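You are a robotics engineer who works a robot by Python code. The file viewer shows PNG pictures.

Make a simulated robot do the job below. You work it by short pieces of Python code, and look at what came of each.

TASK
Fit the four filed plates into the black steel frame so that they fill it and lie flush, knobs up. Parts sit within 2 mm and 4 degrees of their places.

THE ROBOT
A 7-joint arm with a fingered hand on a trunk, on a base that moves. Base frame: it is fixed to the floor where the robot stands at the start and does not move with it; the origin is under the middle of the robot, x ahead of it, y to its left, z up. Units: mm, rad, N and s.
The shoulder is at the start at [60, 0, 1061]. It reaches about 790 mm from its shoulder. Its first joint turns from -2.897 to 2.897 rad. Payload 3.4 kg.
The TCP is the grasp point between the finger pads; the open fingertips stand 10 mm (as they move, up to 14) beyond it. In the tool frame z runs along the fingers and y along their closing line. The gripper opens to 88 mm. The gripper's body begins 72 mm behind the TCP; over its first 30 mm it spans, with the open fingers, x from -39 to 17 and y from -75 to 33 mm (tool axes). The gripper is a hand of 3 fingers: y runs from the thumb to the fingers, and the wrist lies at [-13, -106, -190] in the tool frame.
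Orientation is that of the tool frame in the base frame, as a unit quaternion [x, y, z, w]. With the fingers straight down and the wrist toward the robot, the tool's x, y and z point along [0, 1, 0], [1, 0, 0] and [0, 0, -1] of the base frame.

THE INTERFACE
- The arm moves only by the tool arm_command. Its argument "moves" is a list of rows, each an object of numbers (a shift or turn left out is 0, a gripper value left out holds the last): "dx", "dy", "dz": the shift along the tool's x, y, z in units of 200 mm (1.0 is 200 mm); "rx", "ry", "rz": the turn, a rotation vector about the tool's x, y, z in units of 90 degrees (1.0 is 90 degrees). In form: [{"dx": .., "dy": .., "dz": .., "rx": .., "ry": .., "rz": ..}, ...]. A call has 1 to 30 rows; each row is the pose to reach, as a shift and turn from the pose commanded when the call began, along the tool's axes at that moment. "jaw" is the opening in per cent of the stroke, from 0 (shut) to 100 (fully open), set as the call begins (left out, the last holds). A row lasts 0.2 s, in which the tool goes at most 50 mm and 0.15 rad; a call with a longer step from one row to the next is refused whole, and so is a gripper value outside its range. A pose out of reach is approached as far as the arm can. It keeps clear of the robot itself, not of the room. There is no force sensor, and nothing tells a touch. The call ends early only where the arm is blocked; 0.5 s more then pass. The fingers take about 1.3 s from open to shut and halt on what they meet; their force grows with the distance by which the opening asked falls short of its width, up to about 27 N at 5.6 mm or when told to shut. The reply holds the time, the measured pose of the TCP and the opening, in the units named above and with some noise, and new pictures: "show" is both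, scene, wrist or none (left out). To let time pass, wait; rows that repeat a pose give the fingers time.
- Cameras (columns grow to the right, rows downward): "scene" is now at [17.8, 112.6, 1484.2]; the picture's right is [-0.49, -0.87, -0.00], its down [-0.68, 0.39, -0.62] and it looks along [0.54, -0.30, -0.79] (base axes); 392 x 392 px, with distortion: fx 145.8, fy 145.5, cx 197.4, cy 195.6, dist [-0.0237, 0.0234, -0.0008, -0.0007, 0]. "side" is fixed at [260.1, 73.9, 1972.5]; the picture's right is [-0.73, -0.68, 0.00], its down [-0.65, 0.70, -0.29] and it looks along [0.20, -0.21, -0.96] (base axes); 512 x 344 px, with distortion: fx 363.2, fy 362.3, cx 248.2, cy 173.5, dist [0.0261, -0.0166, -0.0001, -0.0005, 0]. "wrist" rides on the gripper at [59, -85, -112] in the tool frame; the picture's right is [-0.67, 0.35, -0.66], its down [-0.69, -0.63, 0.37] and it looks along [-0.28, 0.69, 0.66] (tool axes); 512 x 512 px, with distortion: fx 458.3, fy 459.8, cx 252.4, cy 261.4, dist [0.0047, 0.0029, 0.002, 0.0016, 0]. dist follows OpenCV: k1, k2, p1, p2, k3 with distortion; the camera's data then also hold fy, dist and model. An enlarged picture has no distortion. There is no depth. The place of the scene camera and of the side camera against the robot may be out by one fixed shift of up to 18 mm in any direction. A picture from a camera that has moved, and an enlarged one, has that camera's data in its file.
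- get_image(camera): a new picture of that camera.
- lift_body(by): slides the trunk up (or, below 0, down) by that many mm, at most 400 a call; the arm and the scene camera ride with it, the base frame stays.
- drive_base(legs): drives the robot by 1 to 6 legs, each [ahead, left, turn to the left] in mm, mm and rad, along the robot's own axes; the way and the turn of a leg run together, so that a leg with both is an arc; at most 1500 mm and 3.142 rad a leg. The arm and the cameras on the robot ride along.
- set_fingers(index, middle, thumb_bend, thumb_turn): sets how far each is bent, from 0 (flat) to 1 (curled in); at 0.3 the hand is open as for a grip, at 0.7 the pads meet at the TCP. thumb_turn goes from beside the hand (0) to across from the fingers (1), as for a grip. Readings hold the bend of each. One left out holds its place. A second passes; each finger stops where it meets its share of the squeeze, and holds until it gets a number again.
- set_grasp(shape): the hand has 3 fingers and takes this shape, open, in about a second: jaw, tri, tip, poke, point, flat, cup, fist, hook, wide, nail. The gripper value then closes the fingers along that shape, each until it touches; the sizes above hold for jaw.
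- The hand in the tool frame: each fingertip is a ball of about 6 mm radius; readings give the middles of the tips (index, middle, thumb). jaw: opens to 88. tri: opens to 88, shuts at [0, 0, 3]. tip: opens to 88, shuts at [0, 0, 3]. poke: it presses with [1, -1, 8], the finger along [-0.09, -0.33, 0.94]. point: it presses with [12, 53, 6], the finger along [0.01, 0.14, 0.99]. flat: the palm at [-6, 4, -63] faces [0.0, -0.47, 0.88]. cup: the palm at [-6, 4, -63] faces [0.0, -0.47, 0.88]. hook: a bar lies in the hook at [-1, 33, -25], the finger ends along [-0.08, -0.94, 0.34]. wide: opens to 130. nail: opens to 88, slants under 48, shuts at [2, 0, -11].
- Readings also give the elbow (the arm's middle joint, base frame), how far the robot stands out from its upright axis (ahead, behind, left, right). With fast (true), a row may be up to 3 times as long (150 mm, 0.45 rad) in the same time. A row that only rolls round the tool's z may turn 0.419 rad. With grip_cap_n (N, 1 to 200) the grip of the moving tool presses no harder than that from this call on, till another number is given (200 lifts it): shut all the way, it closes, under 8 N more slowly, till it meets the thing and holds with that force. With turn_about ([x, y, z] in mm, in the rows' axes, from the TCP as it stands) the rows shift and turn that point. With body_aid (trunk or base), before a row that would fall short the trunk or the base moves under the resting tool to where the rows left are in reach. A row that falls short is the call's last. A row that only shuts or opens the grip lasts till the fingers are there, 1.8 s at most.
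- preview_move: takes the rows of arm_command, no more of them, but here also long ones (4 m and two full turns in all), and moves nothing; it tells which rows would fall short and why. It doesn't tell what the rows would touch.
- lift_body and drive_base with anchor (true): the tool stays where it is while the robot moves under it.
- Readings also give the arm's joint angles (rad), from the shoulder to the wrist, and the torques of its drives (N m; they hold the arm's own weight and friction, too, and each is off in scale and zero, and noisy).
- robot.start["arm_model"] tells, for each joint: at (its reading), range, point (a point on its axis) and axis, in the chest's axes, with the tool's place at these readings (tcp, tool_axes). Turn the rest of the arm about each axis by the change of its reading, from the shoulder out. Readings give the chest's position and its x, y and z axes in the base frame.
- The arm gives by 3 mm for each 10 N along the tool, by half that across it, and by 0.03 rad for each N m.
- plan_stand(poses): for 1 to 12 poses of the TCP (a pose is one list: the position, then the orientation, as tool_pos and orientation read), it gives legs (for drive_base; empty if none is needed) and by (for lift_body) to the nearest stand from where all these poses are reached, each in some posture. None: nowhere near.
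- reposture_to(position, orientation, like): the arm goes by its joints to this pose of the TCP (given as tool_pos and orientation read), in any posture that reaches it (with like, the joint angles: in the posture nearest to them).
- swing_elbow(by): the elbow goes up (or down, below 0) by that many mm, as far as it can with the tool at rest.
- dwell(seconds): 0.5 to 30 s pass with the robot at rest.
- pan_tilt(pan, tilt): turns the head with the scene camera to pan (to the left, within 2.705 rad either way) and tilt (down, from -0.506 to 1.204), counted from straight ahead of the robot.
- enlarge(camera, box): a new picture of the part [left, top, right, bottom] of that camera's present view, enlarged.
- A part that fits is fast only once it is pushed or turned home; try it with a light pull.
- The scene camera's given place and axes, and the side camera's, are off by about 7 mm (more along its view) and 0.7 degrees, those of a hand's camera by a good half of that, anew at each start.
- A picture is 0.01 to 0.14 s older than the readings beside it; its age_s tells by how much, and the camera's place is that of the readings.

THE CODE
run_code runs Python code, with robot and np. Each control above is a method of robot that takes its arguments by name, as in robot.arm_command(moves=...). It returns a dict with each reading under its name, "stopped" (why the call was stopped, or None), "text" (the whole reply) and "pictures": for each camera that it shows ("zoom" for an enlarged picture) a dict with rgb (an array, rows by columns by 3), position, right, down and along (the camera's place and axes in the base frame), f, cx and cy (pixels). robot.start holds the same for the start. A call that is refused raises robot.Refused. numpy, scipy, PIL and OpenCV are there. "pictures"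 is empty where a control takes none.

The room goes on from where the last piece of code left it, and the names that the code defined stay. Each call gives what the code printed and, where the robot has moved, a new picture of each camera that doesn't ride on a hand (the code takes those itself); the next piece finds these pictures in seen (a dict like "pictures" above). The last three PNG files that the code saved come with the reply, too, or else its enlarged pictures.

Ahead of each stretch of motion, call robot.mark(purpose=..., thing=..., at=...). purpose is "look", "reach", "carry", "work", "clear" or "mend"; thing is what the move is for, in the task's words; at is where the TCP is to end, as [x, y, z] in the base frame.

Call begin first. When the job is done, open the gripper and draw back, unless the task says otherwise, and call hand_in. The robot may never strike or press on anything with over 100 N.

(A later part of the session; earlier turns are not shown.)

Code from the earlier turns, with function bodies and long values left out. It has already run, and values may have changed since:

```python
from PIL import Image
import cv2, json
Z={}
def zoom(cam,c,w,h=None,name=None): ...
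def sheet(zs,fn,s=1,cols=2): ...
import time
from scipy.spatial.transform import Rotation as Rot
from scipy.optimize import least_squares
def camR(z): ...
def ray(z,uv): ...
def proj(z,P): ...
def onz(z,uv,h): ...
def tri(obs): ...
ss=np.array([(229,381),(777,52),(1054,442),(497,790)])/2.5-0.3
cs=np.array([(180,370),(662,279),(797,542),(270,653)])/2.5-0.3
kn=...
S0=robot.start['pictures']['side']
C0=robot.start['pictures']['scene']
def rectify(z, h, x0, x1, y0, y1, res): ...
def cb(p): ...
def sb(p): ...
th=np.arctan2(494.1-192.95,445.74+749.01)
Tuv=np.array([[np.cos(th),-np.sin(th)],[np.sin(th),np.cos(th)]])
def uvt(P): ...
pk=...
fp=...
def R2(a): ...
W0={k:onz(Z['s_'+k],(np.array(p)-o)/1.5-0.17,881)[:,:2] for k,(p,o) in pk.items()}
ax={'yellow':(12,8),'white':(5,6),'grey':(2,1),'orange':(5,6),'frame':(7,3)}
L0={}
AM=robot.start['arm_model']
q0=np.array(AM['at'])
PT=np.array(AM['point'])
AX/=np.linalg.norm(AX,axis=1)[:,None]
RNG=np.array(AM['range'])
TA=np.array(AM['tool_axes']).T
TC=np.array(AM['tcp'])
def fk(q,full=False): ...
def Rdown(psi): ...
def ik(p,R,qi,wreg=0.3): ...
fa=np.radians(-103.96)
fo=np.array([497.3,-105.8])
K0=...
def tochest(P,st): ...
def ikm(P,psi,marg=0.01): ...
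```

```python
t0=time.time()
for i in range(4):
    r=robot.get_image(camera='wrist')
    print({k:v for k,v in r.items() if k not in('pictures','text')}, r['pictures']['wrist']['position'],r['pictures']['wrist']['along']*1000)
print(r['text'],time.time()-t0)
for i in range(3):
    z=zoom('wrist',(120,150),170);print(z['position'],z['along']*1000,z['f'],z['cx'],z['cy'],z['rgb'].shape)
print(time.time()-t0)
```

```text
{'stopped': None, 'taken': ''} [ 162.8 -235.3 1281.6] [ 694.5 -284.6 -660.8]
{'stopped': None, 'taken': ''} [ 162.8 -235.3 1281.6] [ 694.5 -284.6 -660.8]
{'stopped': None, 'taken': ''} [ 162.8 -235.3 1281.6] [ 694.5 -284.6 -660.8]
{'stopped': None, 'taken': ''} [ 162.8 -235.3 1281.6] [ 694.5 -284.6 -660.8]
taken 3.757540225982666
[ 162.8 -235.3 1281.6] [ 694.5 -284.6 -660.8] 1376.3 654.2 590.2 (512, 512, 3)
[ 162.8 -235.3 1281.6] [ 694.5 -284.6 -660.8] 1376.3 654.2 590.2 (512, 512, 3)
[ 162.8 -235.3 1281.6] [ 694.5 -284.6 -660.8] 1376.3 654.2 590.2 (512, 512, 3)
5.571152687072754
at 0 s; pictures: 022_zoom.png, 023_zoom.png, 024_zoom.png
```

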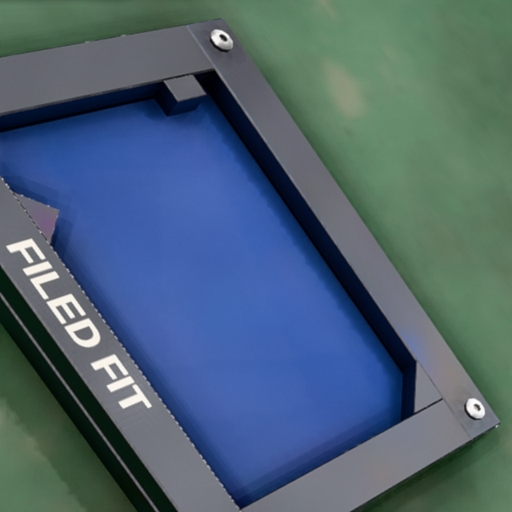

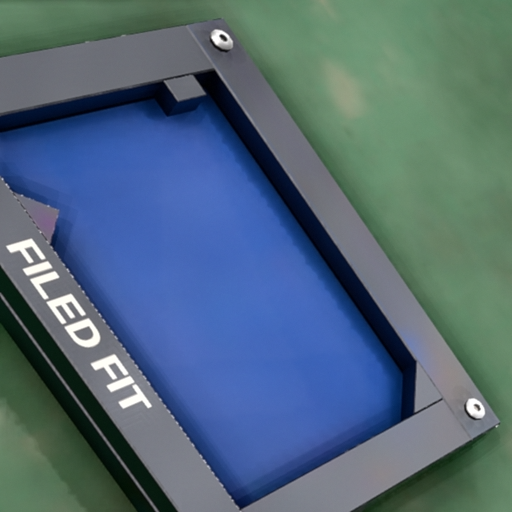

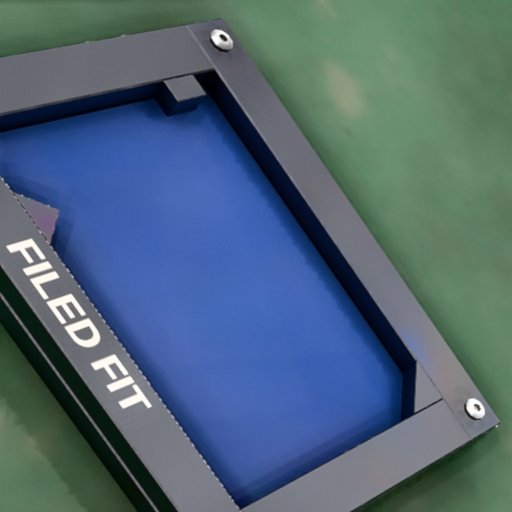

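```python
def mosaic(cam,box,n,ov=4):
    l,t,r_,b=box;nx,ny=(n,n) if np.isscalar(n) else n
    w=(r_-l)/nx;h=(b-t)/ny;T=[]
    Wc,Hc={'wrist':(512,512),'scene':(392,392),'side':(512,344)}[cam]
    for j in range(ny):
        for i in range(nx):
            bx=[max(0,int(l+i*w-ov)),max(0,int(t+j*h-ov)),min(Wc,int(l+(i+1)*w+ov)),min(Hc,int(t+(j+1)*h+ov))]
            T.append(robot.enlarge(camera=cam,box=bx)['pictures']['zoom'])
    f=np.median([z['f'] for z in T])
    x0=min(-z['cx']/z['f'] for z in T);x1=max((z['rgb'].shape[1]-1-z['cx'])/z['f'] for z in T)
    y0=min(-z['cy']/z['f'] for z in T);y1=max((z['rgb'].shape[0]-1-z['cy'])/z['f'] for z in T)
    Wd,Hd=int((x1-x0)*f),int((y1-y0)*f);cx,cy=-x0*f,-y0*f
    acc=np.zeros((Hd,Wd,3),np.float32);ws=np.zeros((Hd,Wd),np.float32)
    for z in T:
        s=f/z['f'];M=np.array([[s,0,cx-s*z['cx']],[0,s,cy-s*z['cy']]])
        hh,ww=z['rgb'].shape[:2]
        wt=np.minimum(np.minimum(np.arange(hh),np.arange(hh)[::-1])[:,None],np.minimum(np.arange(ww),np.arange(ww)[::-1])[None,:]).astype(np.float32)
        wt=np.clip(wt-1,0.001,12)
        a=cv2.warpAffine(z['rgb'].astype(np.float32),M,(Wd,Hd),flags=cv2.INTER_CUBIC,borderMode=cv2.BORDER_REPLICATE);wv=cv2.warpAffine(wt,M,(Wd,Hd))
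        acc+=a*wv[...,None];ws+=wv
    o={k:T[0][k] for k in('position','right','down','along')}
    o.update(f=f,cx=cx,cy=cy,rgb=np.clip(acc/np.maximum(ws,1e-6)[...,None],0,255).astype(np.uint8),cam=cam)
    return o
RD=[robot.start]
def tool(r): return np.array(r['tool_pos']),Rot.from_quat(r['orientation']).as_matrix()
M0=mosaic('wrist',(0,0,512,512),3);print(M0['rgb'].shape,M0['f'])
p,R=tool(robot.start);tips=np.array(robot.start['fingertips'])@R.T+p
def drawtips(z,tips,im=None):
    im=z['rgb'].copy() if im is None else im
    for t in tips:
        uv=proj(z,t)[0];rr=6*z['f']/((t-z['position'])@z['along'])
        cv2.circle(im,tuple(int(round(x*16)) for x in uv),int(rr*16),(255,0,0),1,cv2.LINE_AA,4)
    return im
Image.fromarray(drawtips(M0,tips)).save('a.png')
Z['s_hand']=zoom('side',proj(S0,p)[0],86);Z['c_hand']=zoom('scene',proj(C0,p)[0],66)
sheet([drawtips(Z['s_hand'],tips),drawtips(Z['c_hand'],tips)],'b.png',s=1.6)
```

```text
(1471, 1479, 3) 1316.4
at 0 s; pictures: a.png, b.png
```

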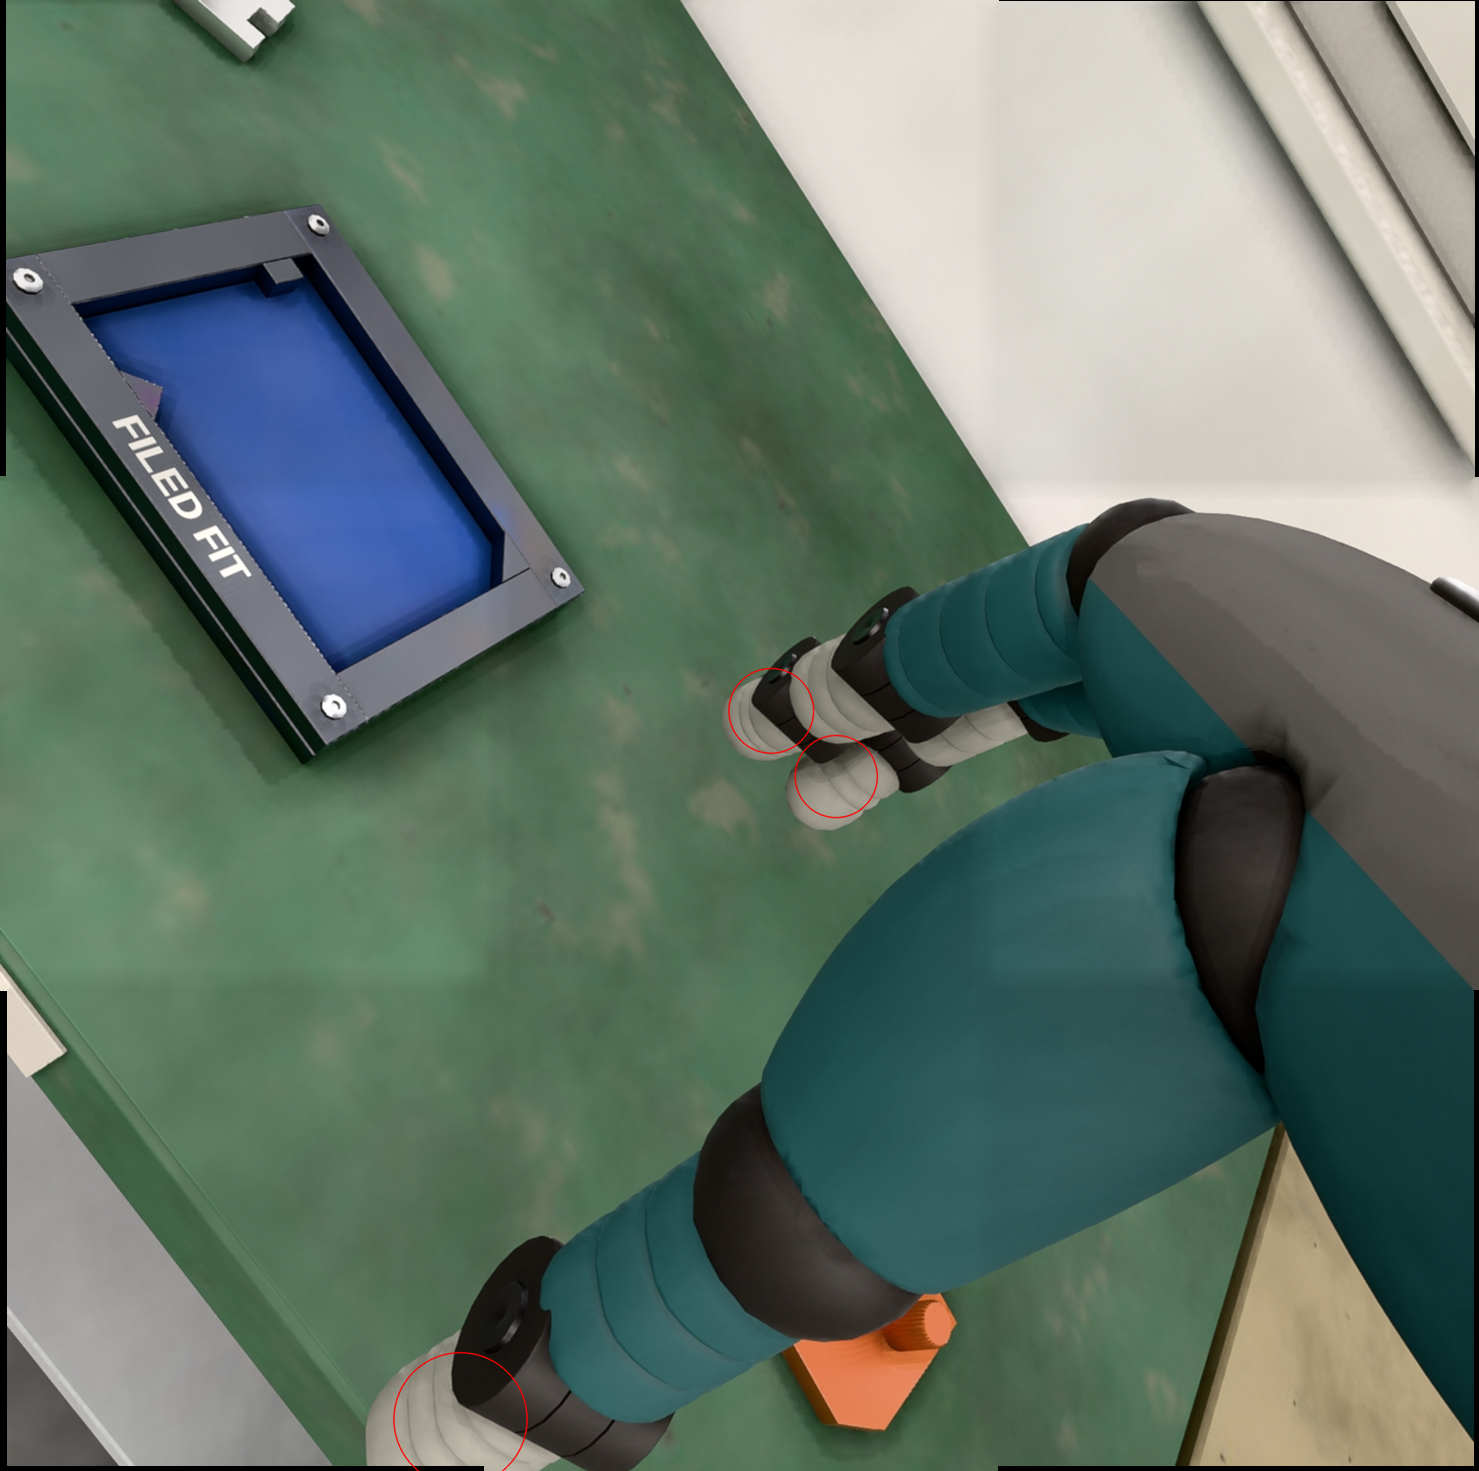

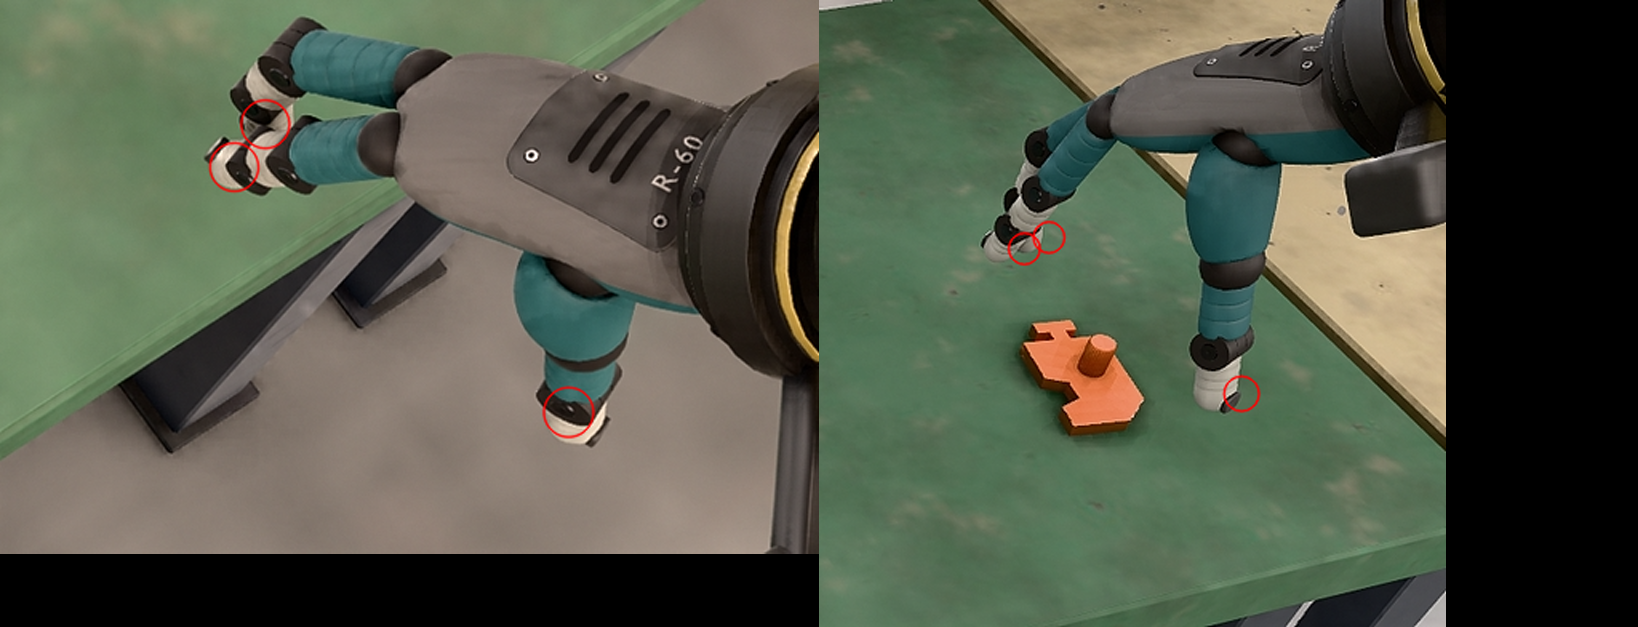

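```python
src='''
import numpy as np, cv2
from scipy.ndimage import map_coordinates, gaussian_filter1d
from scipy.spatial.transform import Rotation as Rot
from scipy.optimize import least_squares
def rv(v): return cv2.Rodrigues(np.asarray(v,float))[0]
def Rz3(a): return np.array([[np.cos(a),-np.sin(a),0],[np.sin(a),np.cos(a),0],[0,0,1.]])
def pj(z,C,Rc,P):
    c=(P-C)@Rc.T
    return c[:,:2]/c[:,2:]*z['f']+[z['cx'],z['cy']]
def inpoly(poly,pts):
    x,y=pts[:,0][:,None],pts[:,1][:,None];a=poly;b=np.roll(poly,-1,0)
    c=((a[:,1]>y)!=(b[:,1]>y))&(x<(b[:,0]-a[:,0])*(y-a[:,1])/(b[:,1]-a[:,1]+1e-12)+a[:,0])
    return c.sum(1)%2==1
def findedges(z,C,Rc,A,B,rng,step=2.0,end=1.2,thr=6,mask=None,sig=1.0):
    """A,B: edge ends in the world. gives edge index, pixel, strength"""
    if 'fl' not in z: z['fl']=z['rgb'].astype(np.float32)
    im=z['fl'];H,W=im.shape[:2];out=[]
    a2=pj(z,C,Rc,A);b2=pj(z,C,Rc,B)
    for e in range(len(A)):
        L=np.linalg.norm(B[e]-A[e])
        if L<2*end+1 or ((A[e]-C)@Rc[2]<20) or ((B[e]-C)@Rc[2]<20): continue
        n=max(2,int((L-2*end)/step)+1);t=np.linspace(end,L-end,n)/L
        P=A[e]+t[:,None]*(B[e]-A[e]);uv=pj(z,C,Rc,P)
        d=b2[e]-a2[e];d/=np.linalg.norm(d);nr=np.array([-d[1],d[0]])
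        pxmm=z['f']/((P-C)@Rc[2]).mean()
        r=max(2.0,rng*pxmm);s=np.arange(-r-3,r+3.01,0.25);hw=max(1,min(5,0.5*pxmm))
        tt=np.linspace(-hw,hw,5)
        ok=(uv[:,0]>r+12)&(uv[:,0]<W-r-12)&(uv[:,1]>r+12)&(uv[:,1]<H-r-12)
        if mask is not None: ok&=mask(P,uv,e)
        if not ok.any(): continue
        uv=uv[ok]
        G=uv[:,None,None,:]+s[None,:,None,None]*nr+tt[None,None,:,None]*d
        pr=cv2.remap(im,G[...,0].reshape(len(uv),-1).astype(np.float32),G[...,1].reshape(len(uv),-1).astype(np.float32),cv2.INTER_CUBIC).reshape(len(uv),len(s),5,3).mean(2)
        g=np.linalg.norm(gaussian_filter1d(pr,sig*4,axis=1,order=1)*4,axis=2)
        for i in range(len(uv)):
            gi=g[i];pk=np.where((gi[1:-1]>gi[:-2])&(gi[1:-1]>=gi[2:])&(np.abs(s[1:-1])<=r))[0]+1
            if not len(pk): continue
            k=pk[np.argmax(gi[pk]*np.exp(-0.5*(s[pk]/r)**2))]
            if gi[k]<thr: continue
            o=0.5*(gi[k-1]-gi[k+1])/(gi[k-1]-2*gi[k]+gi[k+1])
            out.append((e,*(uv[i]+nr*(s[k]+0.25*o)),gi[k],pxmm))
    return np.array(out).reshape(-1,5)
def edgeres(z,C,Rc,A,B,E):
    e=E[:,0].astype(int)
    n=np.cross((A-C)@Rc.T,(B-C)@Rc.T);n/=np.linalg.norm(n[:,:2],axis=1)[:,None]
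    h=np.c_[(E[:,1:3]-[z['cx'],z['cy']])/z['f'],np.ones(len(E))]
    return (n[e]*h).sum(1)*z['f']
def solve(P,free,terms,iters=8,verbose=False):
    """terms: list of (keys, fn(P), robust). Gauss-Newton with Cauchy weights."""
    free=list(free);off={};n=0
    for k in free: off[k]=n;n+=P[k].size
    for it in range(iters):
        Hm=np.zeros((n,n));g=np.zeros(n);cost=0
        for keys,fn,rob in terms:
            ks=[k for k in dict.fromkeys(keys) if k in off]
            if not ks: continue
            r=fn(P)
            if not len(r): continue
            J=[];idx=[]
            for k in ks:
                v=P[k].reshape(-1)
                for i in range(v.size):
                    o=v[i];v[i]=o+1e-5;J.append((fn(P)-r)/1e-5);v[i]=o;idx.append(off[k]+i)
            J=np.array(J).T;w=np.ones(len(r)) if not rob else 1/(1+(r/rob)**2)
            idx=np.array(idx);Hm[np.ix_(idx,idx)]+=J.T@(J*w[:,None]);g[idx]+=J.T@(w*r);cost+=(w*r*r).sum()
        dx=-np.linalg.solve(Hm+1e-6*np.eye(n),g)
        for k in free: P[k]+=dx[off[k]:off[k]+P[k].size].reshape(P[k].shape)
        if verbose: print(it,round(cost,1),np.abs(dx).max())
        if np.abs(dx).max()<2e-3: break
    sd=np.sqrt(np.diag(np.linalg.inv(Hm+1e-6*np.eye(n))))
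    return {k:sd[off[k]:off[k]+P[k].size] for k in free}
'''
open('vis.py','w').write(src);exec(src)
Z['s_frame2']=mosaic('side',(200,120,288,198),2);Z['c_frame2']=Z['c_frame']
# shapes in frame coordinates (first guess), origin moved to the knob
SH={'yellow':L0['yellow']+[0.3,0.3],'white':L0['white']+[0.5,112.4],'grey':L0['grey']+[154.6,0.3],'orange':L0['orange']+[154.6,55.8]}
P={}
for k in SH:
    loc=np.array(K0[k][2]);P['sh_'+k]=SH[k]-loc
    a=K0[k][1];P['w_'+k]=np.r_[(W0[k]-P['sh_'+k]@R2(a).T).mean(0),np.degrees(a)]
P['fr']=np.array([155.2,112.7,17.5,17.5,27.9,46.9,38,11,86.2,100.7,8.5,21.5,21.5]) # W,H,chx,chy,v0,v1,vx,vy,k0,k1,kd,border x,border y
P['w_frame']=np.array([497.3,-105.8,-103.96]);P['h']=np.array([873.,8.,14.]) # table, plate thickness, frame height
def frpoly(P):
    W,H,cx,cy,v0,v1,vx,vy,k0,k1,kd,bx,by=P['fr']
    return np.array([(0,0),(v0,0),(vx,vy),(v1,0),(W,0),(W,H-cy),(W-cx,H),(0,H),(0,k1),(kd,k1),(kd,k0),(0,k0)]),np.array([(-bx,-by),(W+bx,-by),(W+bx,H+by),(-bx,H+by)])
def area(p): return 0.5*np.sum(p[:,0]*np.roll(p[:,1],-1)-p[:,1]*np.roll(p[:,0],-1))
for k in SH:
    if area(P['sh_'+k])<0: P['sh_'+k]=P['sh_'+k][::-1].copy()
print(((onz(Z['s_frame'],np.array([(180,374),(786,9),(1106,457),(491,846)])/2.5-.3,887)[:,:2]-fo)@R2(fa)))
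print(((onz(Z['s_frame'],ss,888.5)[:,:2]-fo)@R2(fa)))
sheet([Z['s_frame2']],'a.png',s=1.3,cols=1)
```

```text
[[-19.71 133.28]
 [174.8  134.04]
 [174.87 -20.93]
 [-19.01 -21.92]]
[[ -9.89 123.89]
 [165.29 124.1 ]
 [165.25 -10.28]
 [ -9.89 -10.47]]
at 0 s; pictures: a.png
```

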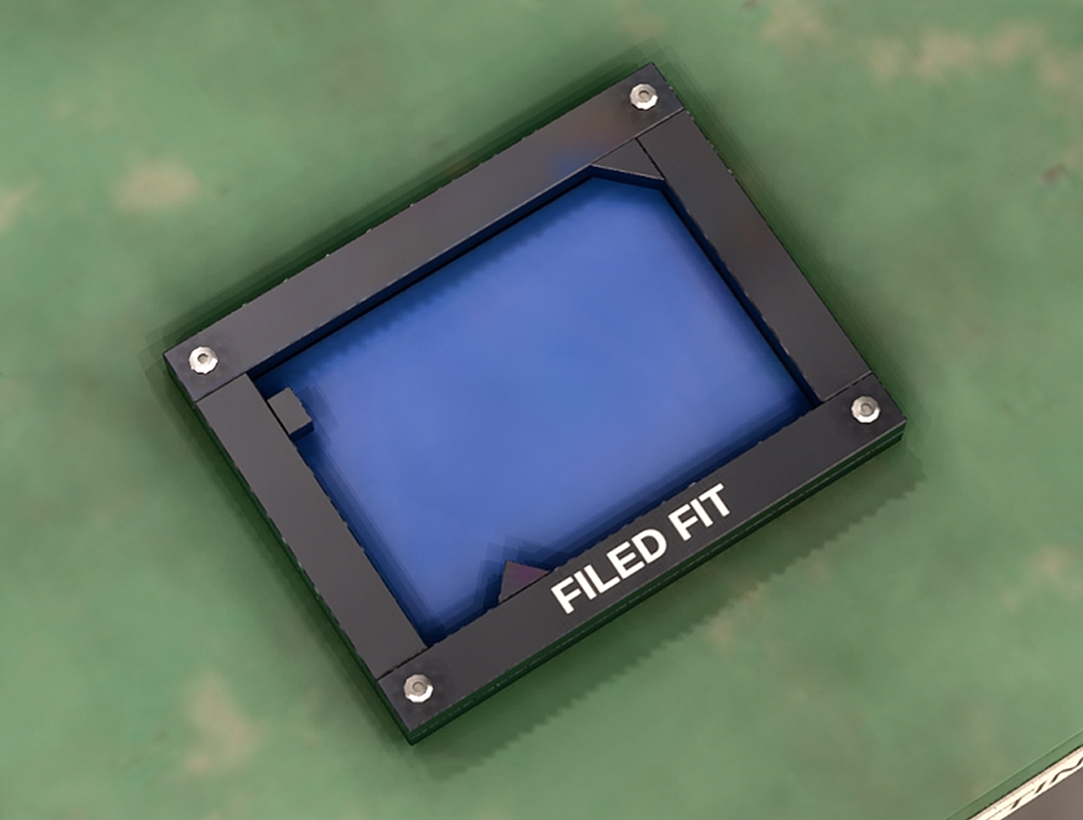

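```python
src2='''
VW={};OBS={};PTS=[];PRI={}
def addview(name,z,ekey,sd=(0.5,0.1),extra=None):
    v=dict(z=z,e=ekey,v='v_'+name,x=extra,Rn=camR(z),Cn=np.array(z['position'],float));VW[name]=v
    P[v['v']]=np.zeros(6);PRI[v['v']]=(np.zeros(6),np.r_[[sd[0]]*3,[sd[1]]*3])
def vkeys(name):
    v=VW[name];return [v['e'],v['v']]+([v['x']] if v['x'] else [])
def campose(P,name):
    v=VW[name];e=P[v['e']];w=P[v['v']]
    C=v['Cn']+v['Rn'].T@e[:3];Rc=rv(np.radians(e[3:]))@v['Rn']
    Q=rv(np.radians(w[3:]));C=C+w[:3];Rc=Rc@Q.T
    if v['x']:
        x=P[v['x']];Q=rv(np.radians(x[3:]));C=Q@C+x[:3];Rc=Rc@Q.T
    return C,Rc
def frpose(P):
    w=P['w_frame'];return Rz3(np.radians(w[2])),np.r_[w[:2],P['h'][0]+P['h'][2]]
def objpose(P,pk):
    """pose of the top face"""
    w=P[pk]
    if pk=='w_frame': return frpose(P)
    if pk[0]=='w': return Rz3(np.radians(w[2])),np.r_[w[:2],P['h'][0]+P['h'][1]]
    R,t=frpose(P)   # in frame coordinates: x,y,z,rx,ry,yaw
    return R@rv(np.radians([w[3],w[4],0]))@Rz3(np.radians(w[5])),t+R@w[:3]
def z3(p,h): return np.c_[p,np.full(len(p),h)]
CIR=np.c_[np.cos(np.arange(12)*np.pi/6),np.sin(np.arange(12)*np.pi/6)]
def ledges(P,obj):
    if obj=='frame':
        a,b=frpoly(P);A=np.r_[z3(a,0),z3(b,0)];B=np.r_[z3(np.roll(a,-1,0),0),z3(np.roll(b,-1,0),0)]
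    else:
        a=P['sh_'+obj];b=np.roll(a,-1,0);T=P['h'][1]
        A=np.r_[z3(a,0),z3(a,-T)];B=np.r_[z3(b,0),z3(b,-T)]
    return A,B
def wedges(P,obj,pk):
    R,t=objpose(P,pk);A,B=ledges(P,obj);return A@R.T+t,B@R.T+t
def okeys(obj,pk): return (['fr'] if obj=='frame' else ['sh_'+obj])+[pk,'h']+(['w_frame'] if pk[0]!='w' else [])
def knobpts(P,obj,pk,grow=0):
    R,t=objpose(P,pk);k=P['kn_'+obj];r,h=P['knob']
    c=CIR*(r+grow)+k
    return np.r_[z3(c,0),z3(c,h)]@R.T+t
def measure(name,obj,pk,rng,occ=None,bottom=False,thr=6,skip=(),step=2.0,sig=1.0):
    v=VW[name];z=v['z'];C,Rc=campose(P,name);A,B=wedges(P,obj,pk);R,t=objpose(P,pk)
    hulls=list(v.get('occ',[]))+list(occ or [])
    if obj!='frame':
        hulls.append(cv2.convexHull(pj(z,C,Rc,knobpts(P,obj,pk,1.5)).astype(np.float32))[:,0]);n=len(A)//2;top=pj(z,C,Rc,A[:n])
    def mask(Pw,uv,e):
        ok=np.ones(len(uv),bool)
        if e in skip: return ~ok
        for h in hulls: ok&=~inpoly(np.array(h,float),uv)
        if 'mask' in v: ok&=v['mask'][np.clip(uv[:,1].astype(int),0,v['mask'].shape[0]-1),np.clip(uv[:,0].astype(int),0,v['mask'].shape[1]-1)]==0
        if obj!='frame' and e>=n:
            if not bottom: return ok&False
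            d=B[e]-A[e];no=np.cross(d,R[:,2]);no/=np.linalg.norm(no);vd=C-A[e];vd/=np.linalg.norm(vd)
            if no@vd<0.25: return ok&False
            ok&=~inpoly(top,uv)
            for j in range(n):
                if j!=e-n: ok&=~inpoly(pj(z,C,Rc,np.array([A[j],B[j],B[j+n],A[j+n]])),uv)
        return ok
    E=findedges(z,C,Rc,A,B,rng,step=step,mask=mask,thr=thr,sig=sig);OBS[(name,obj,pk)]=E;return len(E)
def eres(P,key):
    name,obj,pk=key;C,Rc=campose(P,name);A,B=wedges(P,obj,pk);E=OBS[key]
    return edgeres(VW[name]['z'],C,Rc,A,B,E)
def terms(keys=None,pts=True):
    T=[]
    for key in (keys or OBS):
        E=OBS[key]
        if not len(E): continue
        sd=np.hypot(0.45,0.10*E[:,4])
        T.append((vkeys(key[0])+okeys(key[1],key[2]),(lambda P,key=key,sd=sd: eres(P,key)/sd),1.5))
    for (name,fn,ks,uv,sd) in (PTS if pts else []):
        T.append((vkeys(name)+ks,(lambda P,name=name,fn=fn,uv=uv,sd=sd:((pj(VW[name]['z'],*campose(P,name),fn(P))-uv)/sd).ravel()),3))
    for k,(m,s) in PRI.items(): T.append(([k],(lambda P,k=k,m=m,s=s:((P[k]-m)/s).ravel()),0))
    for k,(ii,jj,cc) in AXC.items():
        T.append((['sh_'+k],(lambda P,k=k,ii=ii,jj=jj,cc=cc:(P['sh_'+k][ii,cc]-P['sh_'+k][jj,cc])/0.01),0))
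    return T+XT
def overlay(name,s=1,box=None,objs=None,pts=True):
    v=VW[name];z=v['z'];C,Rc=campose(P,name);im=z['rgb'];o=np.zeros(2)
    if box is not None: box=[max(0,int(b)) for b in box];im=im[box[1]:box[3],box[0]:box[2]];o=np.array(box[:2],float)
    im=cv2.resize(im,None,fx=s,fy=s,interpolation=cv2.INTER_CUBIC if s>=1 else cv2.INTER_AREA).copy()
    f=lambda u:tuple(int(round(x)) for x in np.clip(((u-o+.5)*s-.5)*16,-1e6,1e6))
    for key in (objs and [(name,)+x for x in objs]) or [k for k in OBS if k[0]==name]:
        A,B=wedges(P,key[1],key[2]);n=len(A) if key[1]=='frame' else len(A)//2
        for a,b in zip(pj(z,C,Rc,A[:n]),pj(z,C,Rc,B[:n])): cv2.line(im,f(a),f(b),(255,0,255),1,cv2.LINE_AA,4)
        if key[1]!='frame':
            for u in pj(z,C,Rc,knobpts(P,key[1],key[2])): cv2.circle(im,f(u),16,(0,0,255),-1,cv2.LINE_AA,4)
        if pts and key in OBS and len(OBS[key]):
            r=np.abs(eres(P,key))/np.hypot(0.45,0.10*OBS[key][:,4])
            for u,ri in zip(OBS[key][:,1:3],r): cv2.circle(im,f(u),24,(0,255,255) if ri<2.5 else (255,0,0),-1,cv2.LINE_AA,4)
    return im
def report(keys=None):
    for key in (keys or OBS):
        if len(OBS[key]):
            r=eres(P,key)/OBS[key][:,4];print(key,len(r),'median mm %.3f'%np.median(np.abs(r)))
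def screws(P):
    W,H=P['fr'][:2];a,b,h=P['scr'];R,t=frpose(P)
    return np.array([(-a,H+b,h),(W+a,H+b,h),(W+a,-b,h),(-a,-b,h)])@R.T+t
def knobtop(P,obj,pk):
    R,t=objpose(P,pk);return (np.r_[P['kn_'+obj],P['knob'][1]]@R.T+t)[None]
'''
open('vis2.py','w').write(src2);exec(src2)
P['fr'][-2:]=[19.6,21.2];P['scr']=np.array([10,10.7,1.5]);P['knob']=np.array([8.3,22.])
AXC={};XT=[]
for k in SH:
    s=P['sh_'+k];n=len(s);c=[]
    for i in range(n):
        j=(i+1)%n
        for a in (0,1):
            if abs(s[i,a]-s[j,a])<1.2: c.append((i,j,a))
        for j in range(i+2,n):   # collinear pieces of one side
            for a in (0,1):
                pass
    AXC[k]=tuple(np.array(c).T);PRI['sh_'+k]=(s.copy(),np.full(s.shape,1.5));P['kn_'+k]=np.zeros(2);PRI['kn_'+k]=(np.zeros(2),np.full(2,3.))
P['e_side']=np.zeros(6);PRI['e_side']=(np.zeros(6),np.array([8,8,11,.5,.5,.5]))
P['e_scene']=np.zeros(6);PRI['e_scene']=(np.zeros(6),np.array([8,8,11,.5,.5,.5]))
P['e_wrist']=np.zeros(6);PRI['e_wrist']=(np.zeros(6),np.array([2,2,3,.3,.3,.3]))
PRI['h']=(P['h'].copy(),np.array([30,2,3.]));PRI['fr']=(P['fr'].copy(),np.full(13,3.));PRI['scr']=(P['scr'].copy(),np.array([2,2,1.]));PRI['knob']=(P['knob'].copy(),np.array([1,4.]))
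for k in list(SH)+['frame','frame2']:
    addview('s_'+k,Z['s_'+k],'e_side',(0.001,0.002))
    if k!='frame2': addview('c_'+k,Z['c_'+k],'e_scene',(0.001,0.002))
addview('w0',M0,'e_wrist',(0.7,0.1))
FK=['fr','scr','w_frame','h']
PTS+= [('s_frame',screws,FK,ss,1.),('c_frame',screws,FK,cs,1.),('w0',screws,FK,np.array([(319,224),(561,577),(334,706),(28,279)]),2.)]
for k,(a,b) in kn.items():
    for nm,u in (('s_',a),('c_',b)):
        PTS.append((nm+k,(lambda P,k=k:knobtop(P,k,'w_'+k)),['kn_'+k,'knob','h','w_'+k],np.array([u])/1.5-.17,1.))
def allfree(): return [k for k in P if not (k.startswith('v_s_') or k.startswith('v_c_'))]
measure('s_frame2','frame','w_frame',1.5)
for k in SH: measure('s_'+k,k,'w_'+k,1.5)
solve(P,allfree(),terms(),15)
for rng in (2,1.2,0.9):
    for nm in ('s_frame2','c_frame','w0'): measure(nm,'frame','w_frame',rng,thr=3)
    for k in SH:
        measure('s_'+k,k,'w_'+k,rng);measure('c_'+k,k,'w_'+k,rng,bottom=True)
    sd=solve(P,allfree(),terms(),10)
report()
for k in ('e_side','e_scene','e_wrist','v_w0','h','fr','scr','knob','w_frame'): print(k,P[k],sd[k])
for k in SH: print(k,P['w_'+k],P['kn_'+k])
sheet([overlay('s_'+k,2,(120,40,420,330)) for k in SH],'a.png')
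sheet([overlay('c_'+k,3,(110,120,290,280)) for k in SH],'b.png')
sheet([overlay('s_frame2',1.2,(100,30,720,600)),overlay('c_frame',2.4,(40,80,350,310)),overlay('w0',1.2,(0,180,600,780))],'c.png')
```

```text
('s_frame2', 'frame', 'w_frame') 611 median mm 0.135
('s_yellow', 'yellow', 'w_yellow') 165 median mm 0.034
('s_white', 'white', 'w_white') 157 median mm 0.035
('s_grey', 'grey', 'w_grey') 156 median mm 0.053
('s_orange', 'orange', 'w_orange') 167 median mm 0.041
('c_frame', 'frame', 'w_frame') 611 median mm 0.134
('w0', 'frame', 'w_frame') 596 median mm 0.078
('c_yellow', 'yellow', 'w_yellow') 220 median mm 0.060
('c_white', 'white', 'w_white') 218 median mm 0.081
('c_grey', 'grey', 'w_grey') 204 median mm 0.097
('c_orange', 'orange', 'w_orange') 210 median mm 0.098
e_side [-2.76 -3.36  2.03  0.11 -0.19 -0.06] [2.8  2.66 3.9  0.07 0.1  0.22]
e_scene [-2.26  6.22 -7.81 -0.28 -0.68 -0.11] [2.5  2.18 3.15 0.03 0.14 0.18]
e_wrist [ 0.26  0.16  0.21 -0.16 -0.27  0.34] [1.89 1.9  2.78 0.17 0.13 0.17]
v_w0 [ 0.01 -0.04  0.01 -0.04 -0.02  0.03] [0.7  0.7  0.7  0.09 0.09 0.1 ]
h [870.5    8.89  19.12] [3.14 0.06 0.11]
fr [154.6  112.83  18.49  18.66  27.01  47.96  37.22  11.44  86.34 100.86   9.5   19.5   20.52] [0.68 0.49 0.17 0.16 0.21 0.26 0.2  0.14 0.39 0.45 0.07 0.09 0.09]
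scr [ 9.84 10.32  2.27] [0.22 0.25 0.35]
knob [ 8.3  21.02] [1.   0.74]
w_frame [ 496.63 -106.89 -104.11] [2.86 2.51 0.23]
yellow [ 880.22   93.46 -128.1 ] [0.19 0.14]
white [700.03 -14.07 102.47] [-0.56  0.23]
grey [515.48 122.04 -41.51] [ 0.31 -0.17]
orange [ 419.19 -603.73  158.4 ] [-0.52  0.44]
at 0 s; pictures: a.png, b.png, c.png
```

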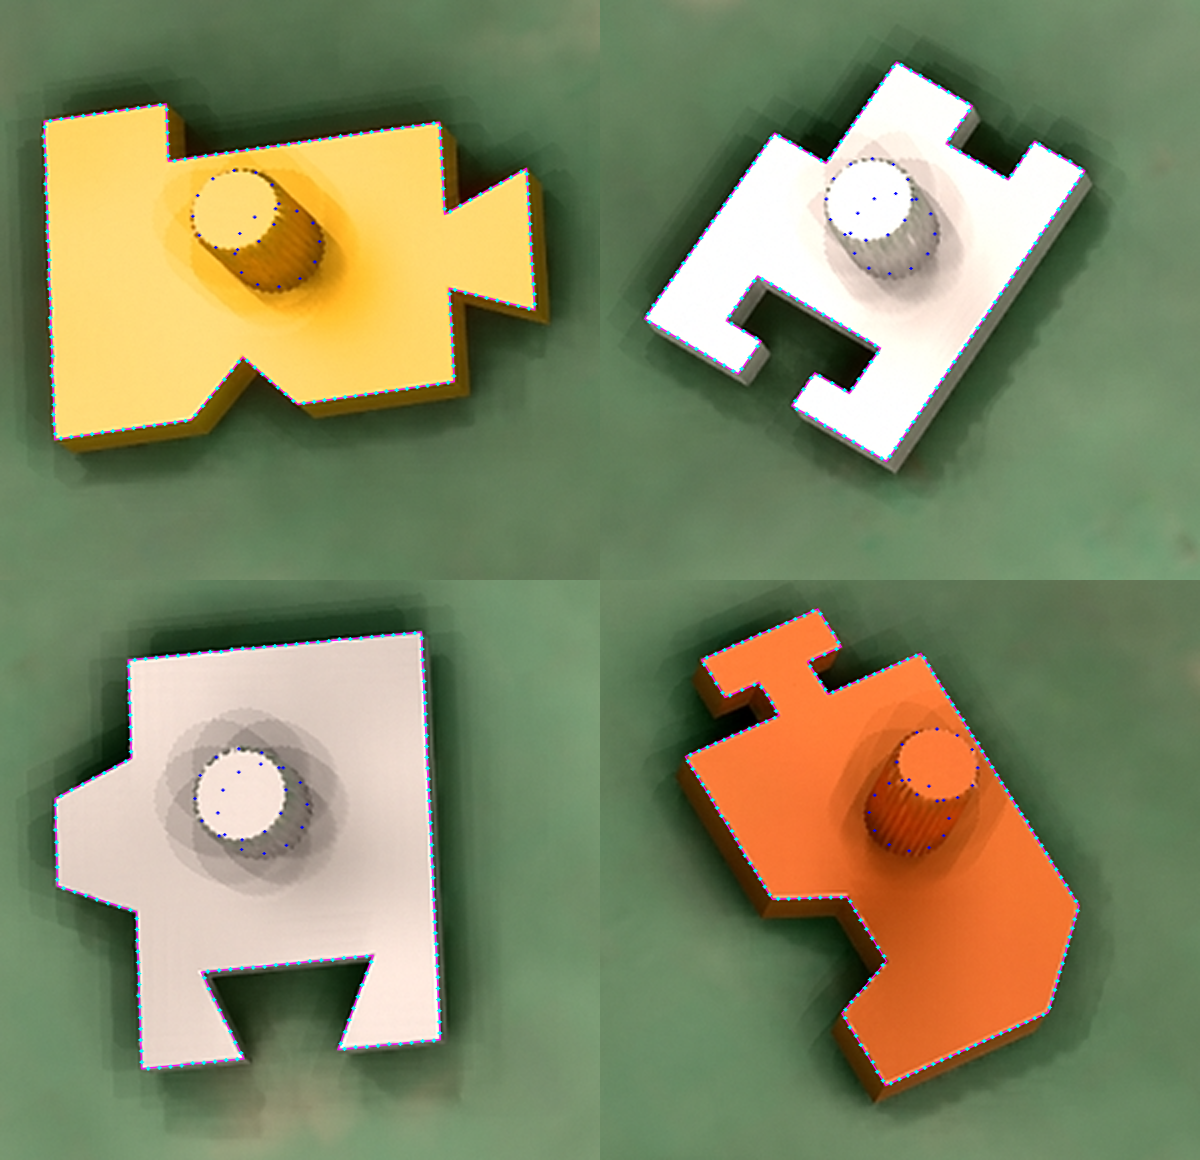

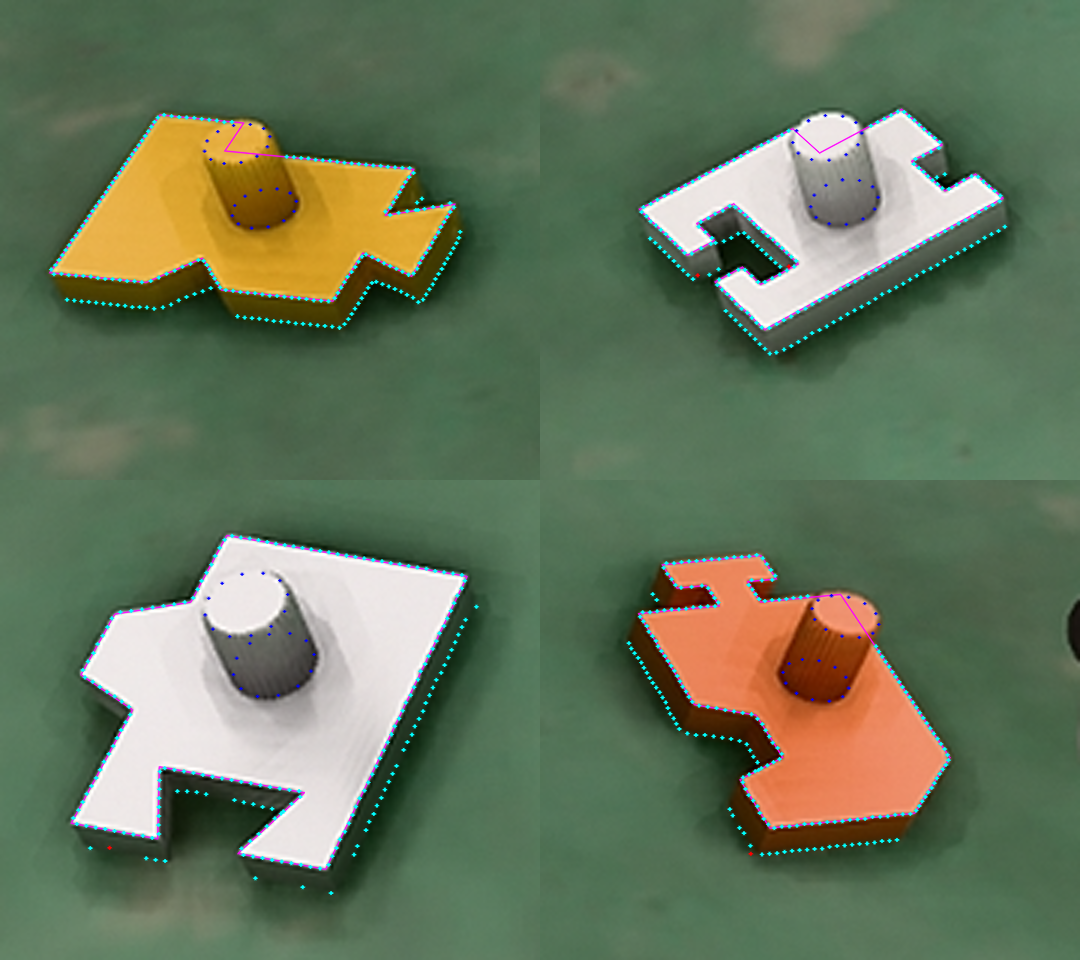

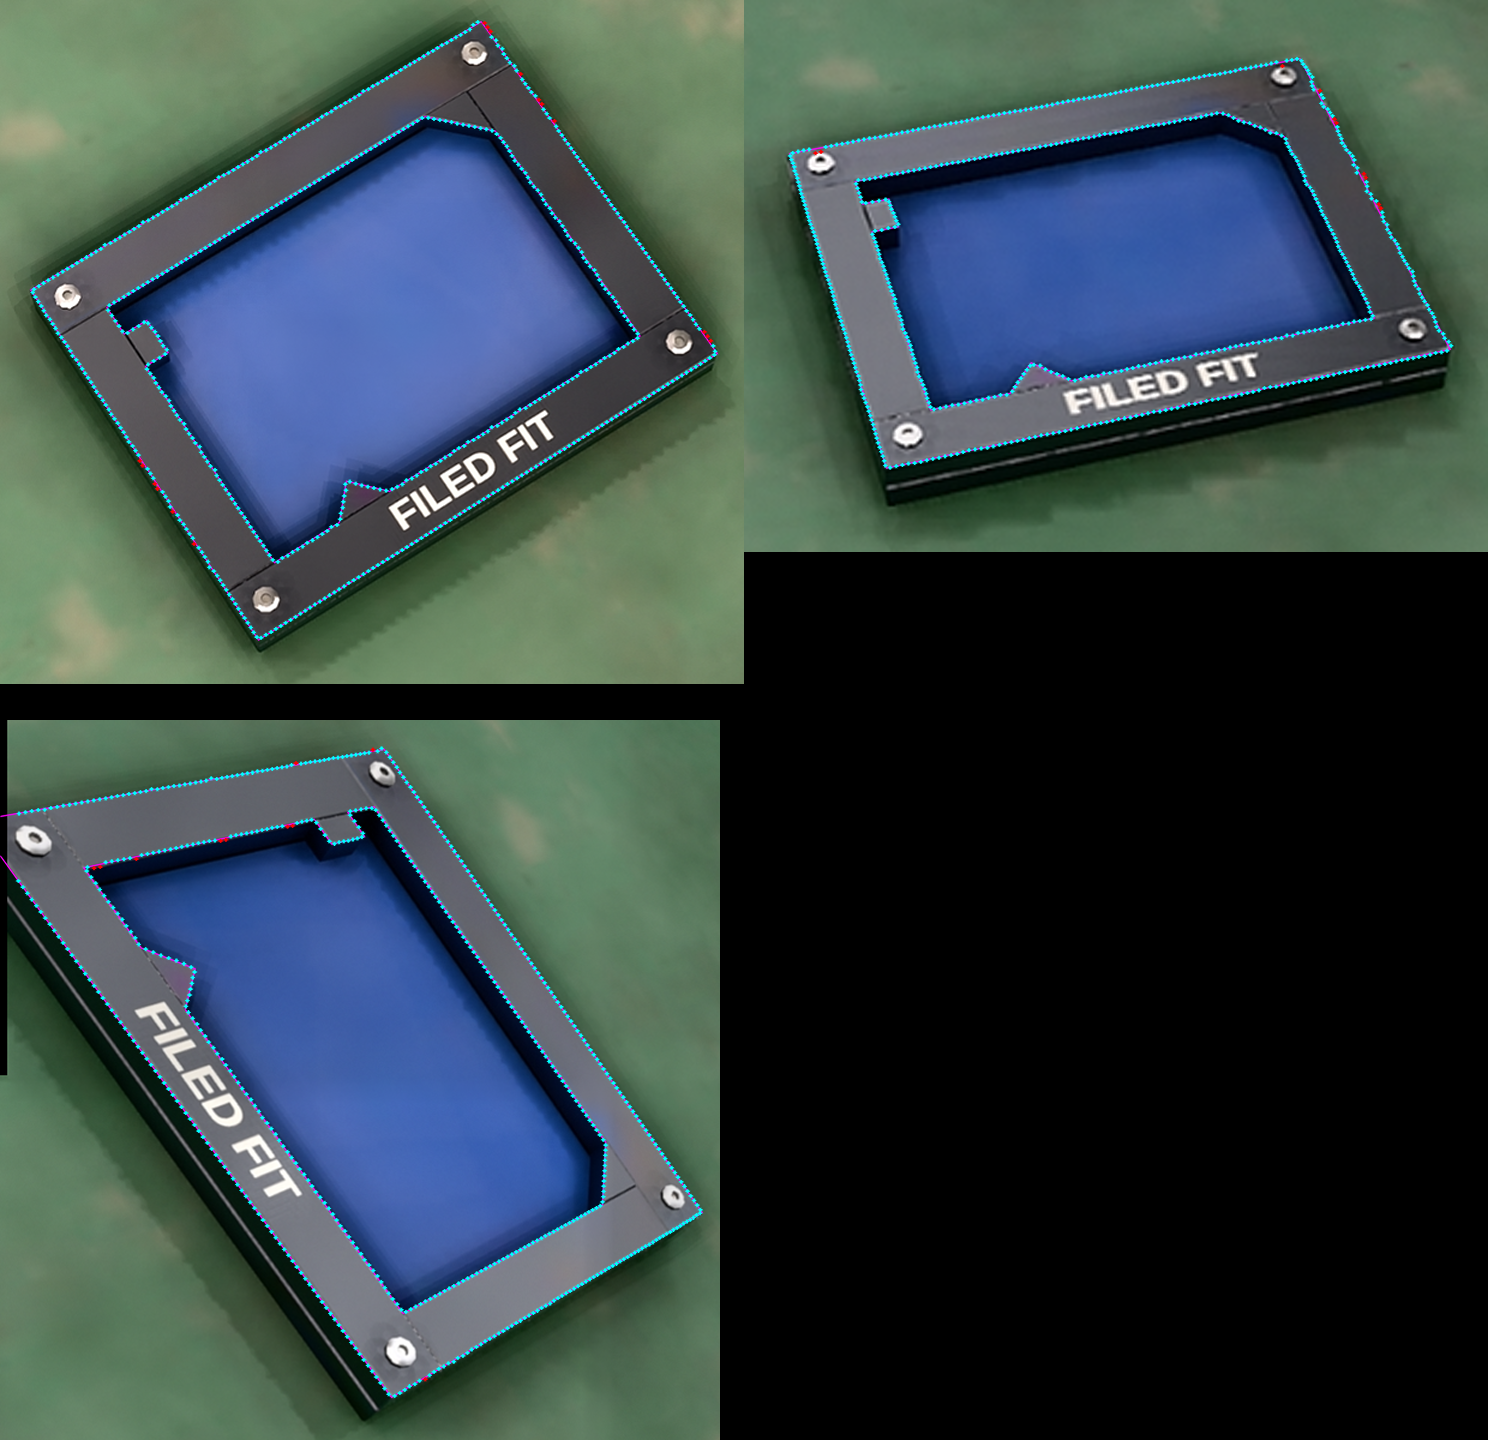

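```python
from scipy.optimize import minimize
def sdist(poly,pts):
    a=poly;b=np.roll(poly,-1,0);d=b-a
    t=np.clip(((pts[:,None]-a)*d).sum(2)/(d*d).sum(1),0,1)
    D=np.linalg.norm(pts[:,None]-a-t[...,None]*d,axis=2).min(1)
    return np.where(inpoly(poly,pts),-D,D)
def placed(k,p): return P['sh_'+k]@R2(np.radians(p[2])).T+p[:2]
def gaps(k,p,others):
    s=placed(k,p);fr=frpoly(P)[0]
    g=[-sdist(fr,s),sdist(s,fr)]
    for j,q in others.items():
        if j!=k: o=placed(j,q);g+=[sdist(o,s),sdist(s,o)]
    return np.concatenate(g)
def layout(fixed={},beta=5):
    ks=[k for k in SH if k not in fixed]
    def f(x):
        L=dict(fixed);L.update({k:x[3*i:3*i+3] for i,k in enumerate(ks)})
        g=np.concatenate([gaps(k,L[k],L) for k in ks]);return np.log(np.exp(-beta*g).sum())/beta
    x=minimize(f,np.concatenate([np.r_[K0[k][2],0] for k in ks]),method='BFGS').x
    L=dict(fixed);L.update({k:x[3*i:3*i+3] for i,k in enumerate(ks)});return L
NOM=layout()
for k in SH: print(k,NOM[k],np.sort(gaps(k,NOM[k],NOM))[:20]);print(np.round(placed(k,NOM[k]),1).tolist())
def drawlayout(L,s=8):
    im=np.full((130*s,175*s,3),255,np.uint8);f=lambda p:np.round((p*[1,-1]+[10,122])*s*16).astype(np.int32)
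    cv2.polylines(im,[f(frpoly(P)[0])],True,(0,0,0),1,cv2.LINE_AA,4)
    for k,c in zip(SH,[(200,160,0),(0,120,255),(90,90,90),(255,80,0)]):
        if k in L: cv2.polylines(im,[f(placed(k,L[k]))],True,c,1,cv2.LINE_AA,4);cv2.circle(im,tuple(f(L[k][:2]+P['kn_'+k])),int(8.5*s*16),c,1,cv2.LINE_AA,4)
    return im
Image.fromarray(drawlayout(NOM)).save('a.png')
```

```text
yellow [44.84 33.57 -0.01] [-0.1   0.06  0.18  0.21  0.22  0.23  0.23  0.24  0.25  0.28  0.3   0.35  0.36  0.37  0.4   0.4   0.4   0.41  0.46  0.49]
[[0.4, 0.2], [27.0, 0.2], [37.4, 11.7], [47.6, 0.2], [78.1, 0.2], [78.1, 19.9], [94.5, 12.8], [94.5, 42.9], [78.0, 35.7], [78.0, 55.4], [24.5, 55.4], [24.5, 67.8], [0.4, 67.8]]
white [31.29 87.35 -0.05] [-0.09 -0.03  0.09  0.1   0.13  0.14  0.23  0.25  0.28  0.3   0.34  0.34  0.37  0.38  0.38  0.39  0.39  0.39  0.39  0.41]
[[25.3, 68.0], [25.3, 55.7], [69.9, 55.6], [70.0, 77.9], [62.2, 77.9], [62.2, 69.7], [51.5, 69.7], [51.5, 98.8], [62.2, 98.8], [62.2, 90.6], [70.0, 90.6], [70.1, 112.9], [0.7, 112.9], [0.7, 101.0], [9.9, 100.9], [9.9, 86.2], [0.6, 86.2], [0.6, 68.1]]
grey [123.76  31.32  -0.05] [0.21 0.26 0.27 0.36 0.37 0.39 0.4  0.45 0.48 0.49 0.49 0.49 0.5  0.55 0.57 0.58 0.62 0.62 0.66 0.67]
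[[135.8, 55.1], [129.6, 69.5], [113.5, 69.5], [107.3, 55.1], [78.7, 55.1], [78.7, 36.4], [95.1, 43.6], [95.1, 11.9], [78.6, 19.1], [78.6, 0.3], [154.2, 0.2], [154.2, 55.1]]
orange [102.95  90.84  -0.06] [0.1  0.12 0.18 0.26 0.34 0.34 0.34 0.37 0.37 0.38 0.39 0.39 0.39 0.4  0.4  0.41 0.41 0.42 0.42 0.42]
[[61.8, 70.2], [61.8, 78.5], [70.4, 78.5], [70.4, 55.8], [107.1, 55.8], [113.3, 70.1], [129.7, 70.0], [136.1, 55.7], [154.2, 55.7], [154.2, 94.4], [135.8, 112.6], [70.4, 112.7], [70.4, 90.1], [61.9, 90.1], [61.9, 98.3], [51.9, 98.3], [51.9, 70.2]]
at 0 s; pictures: a.png
```

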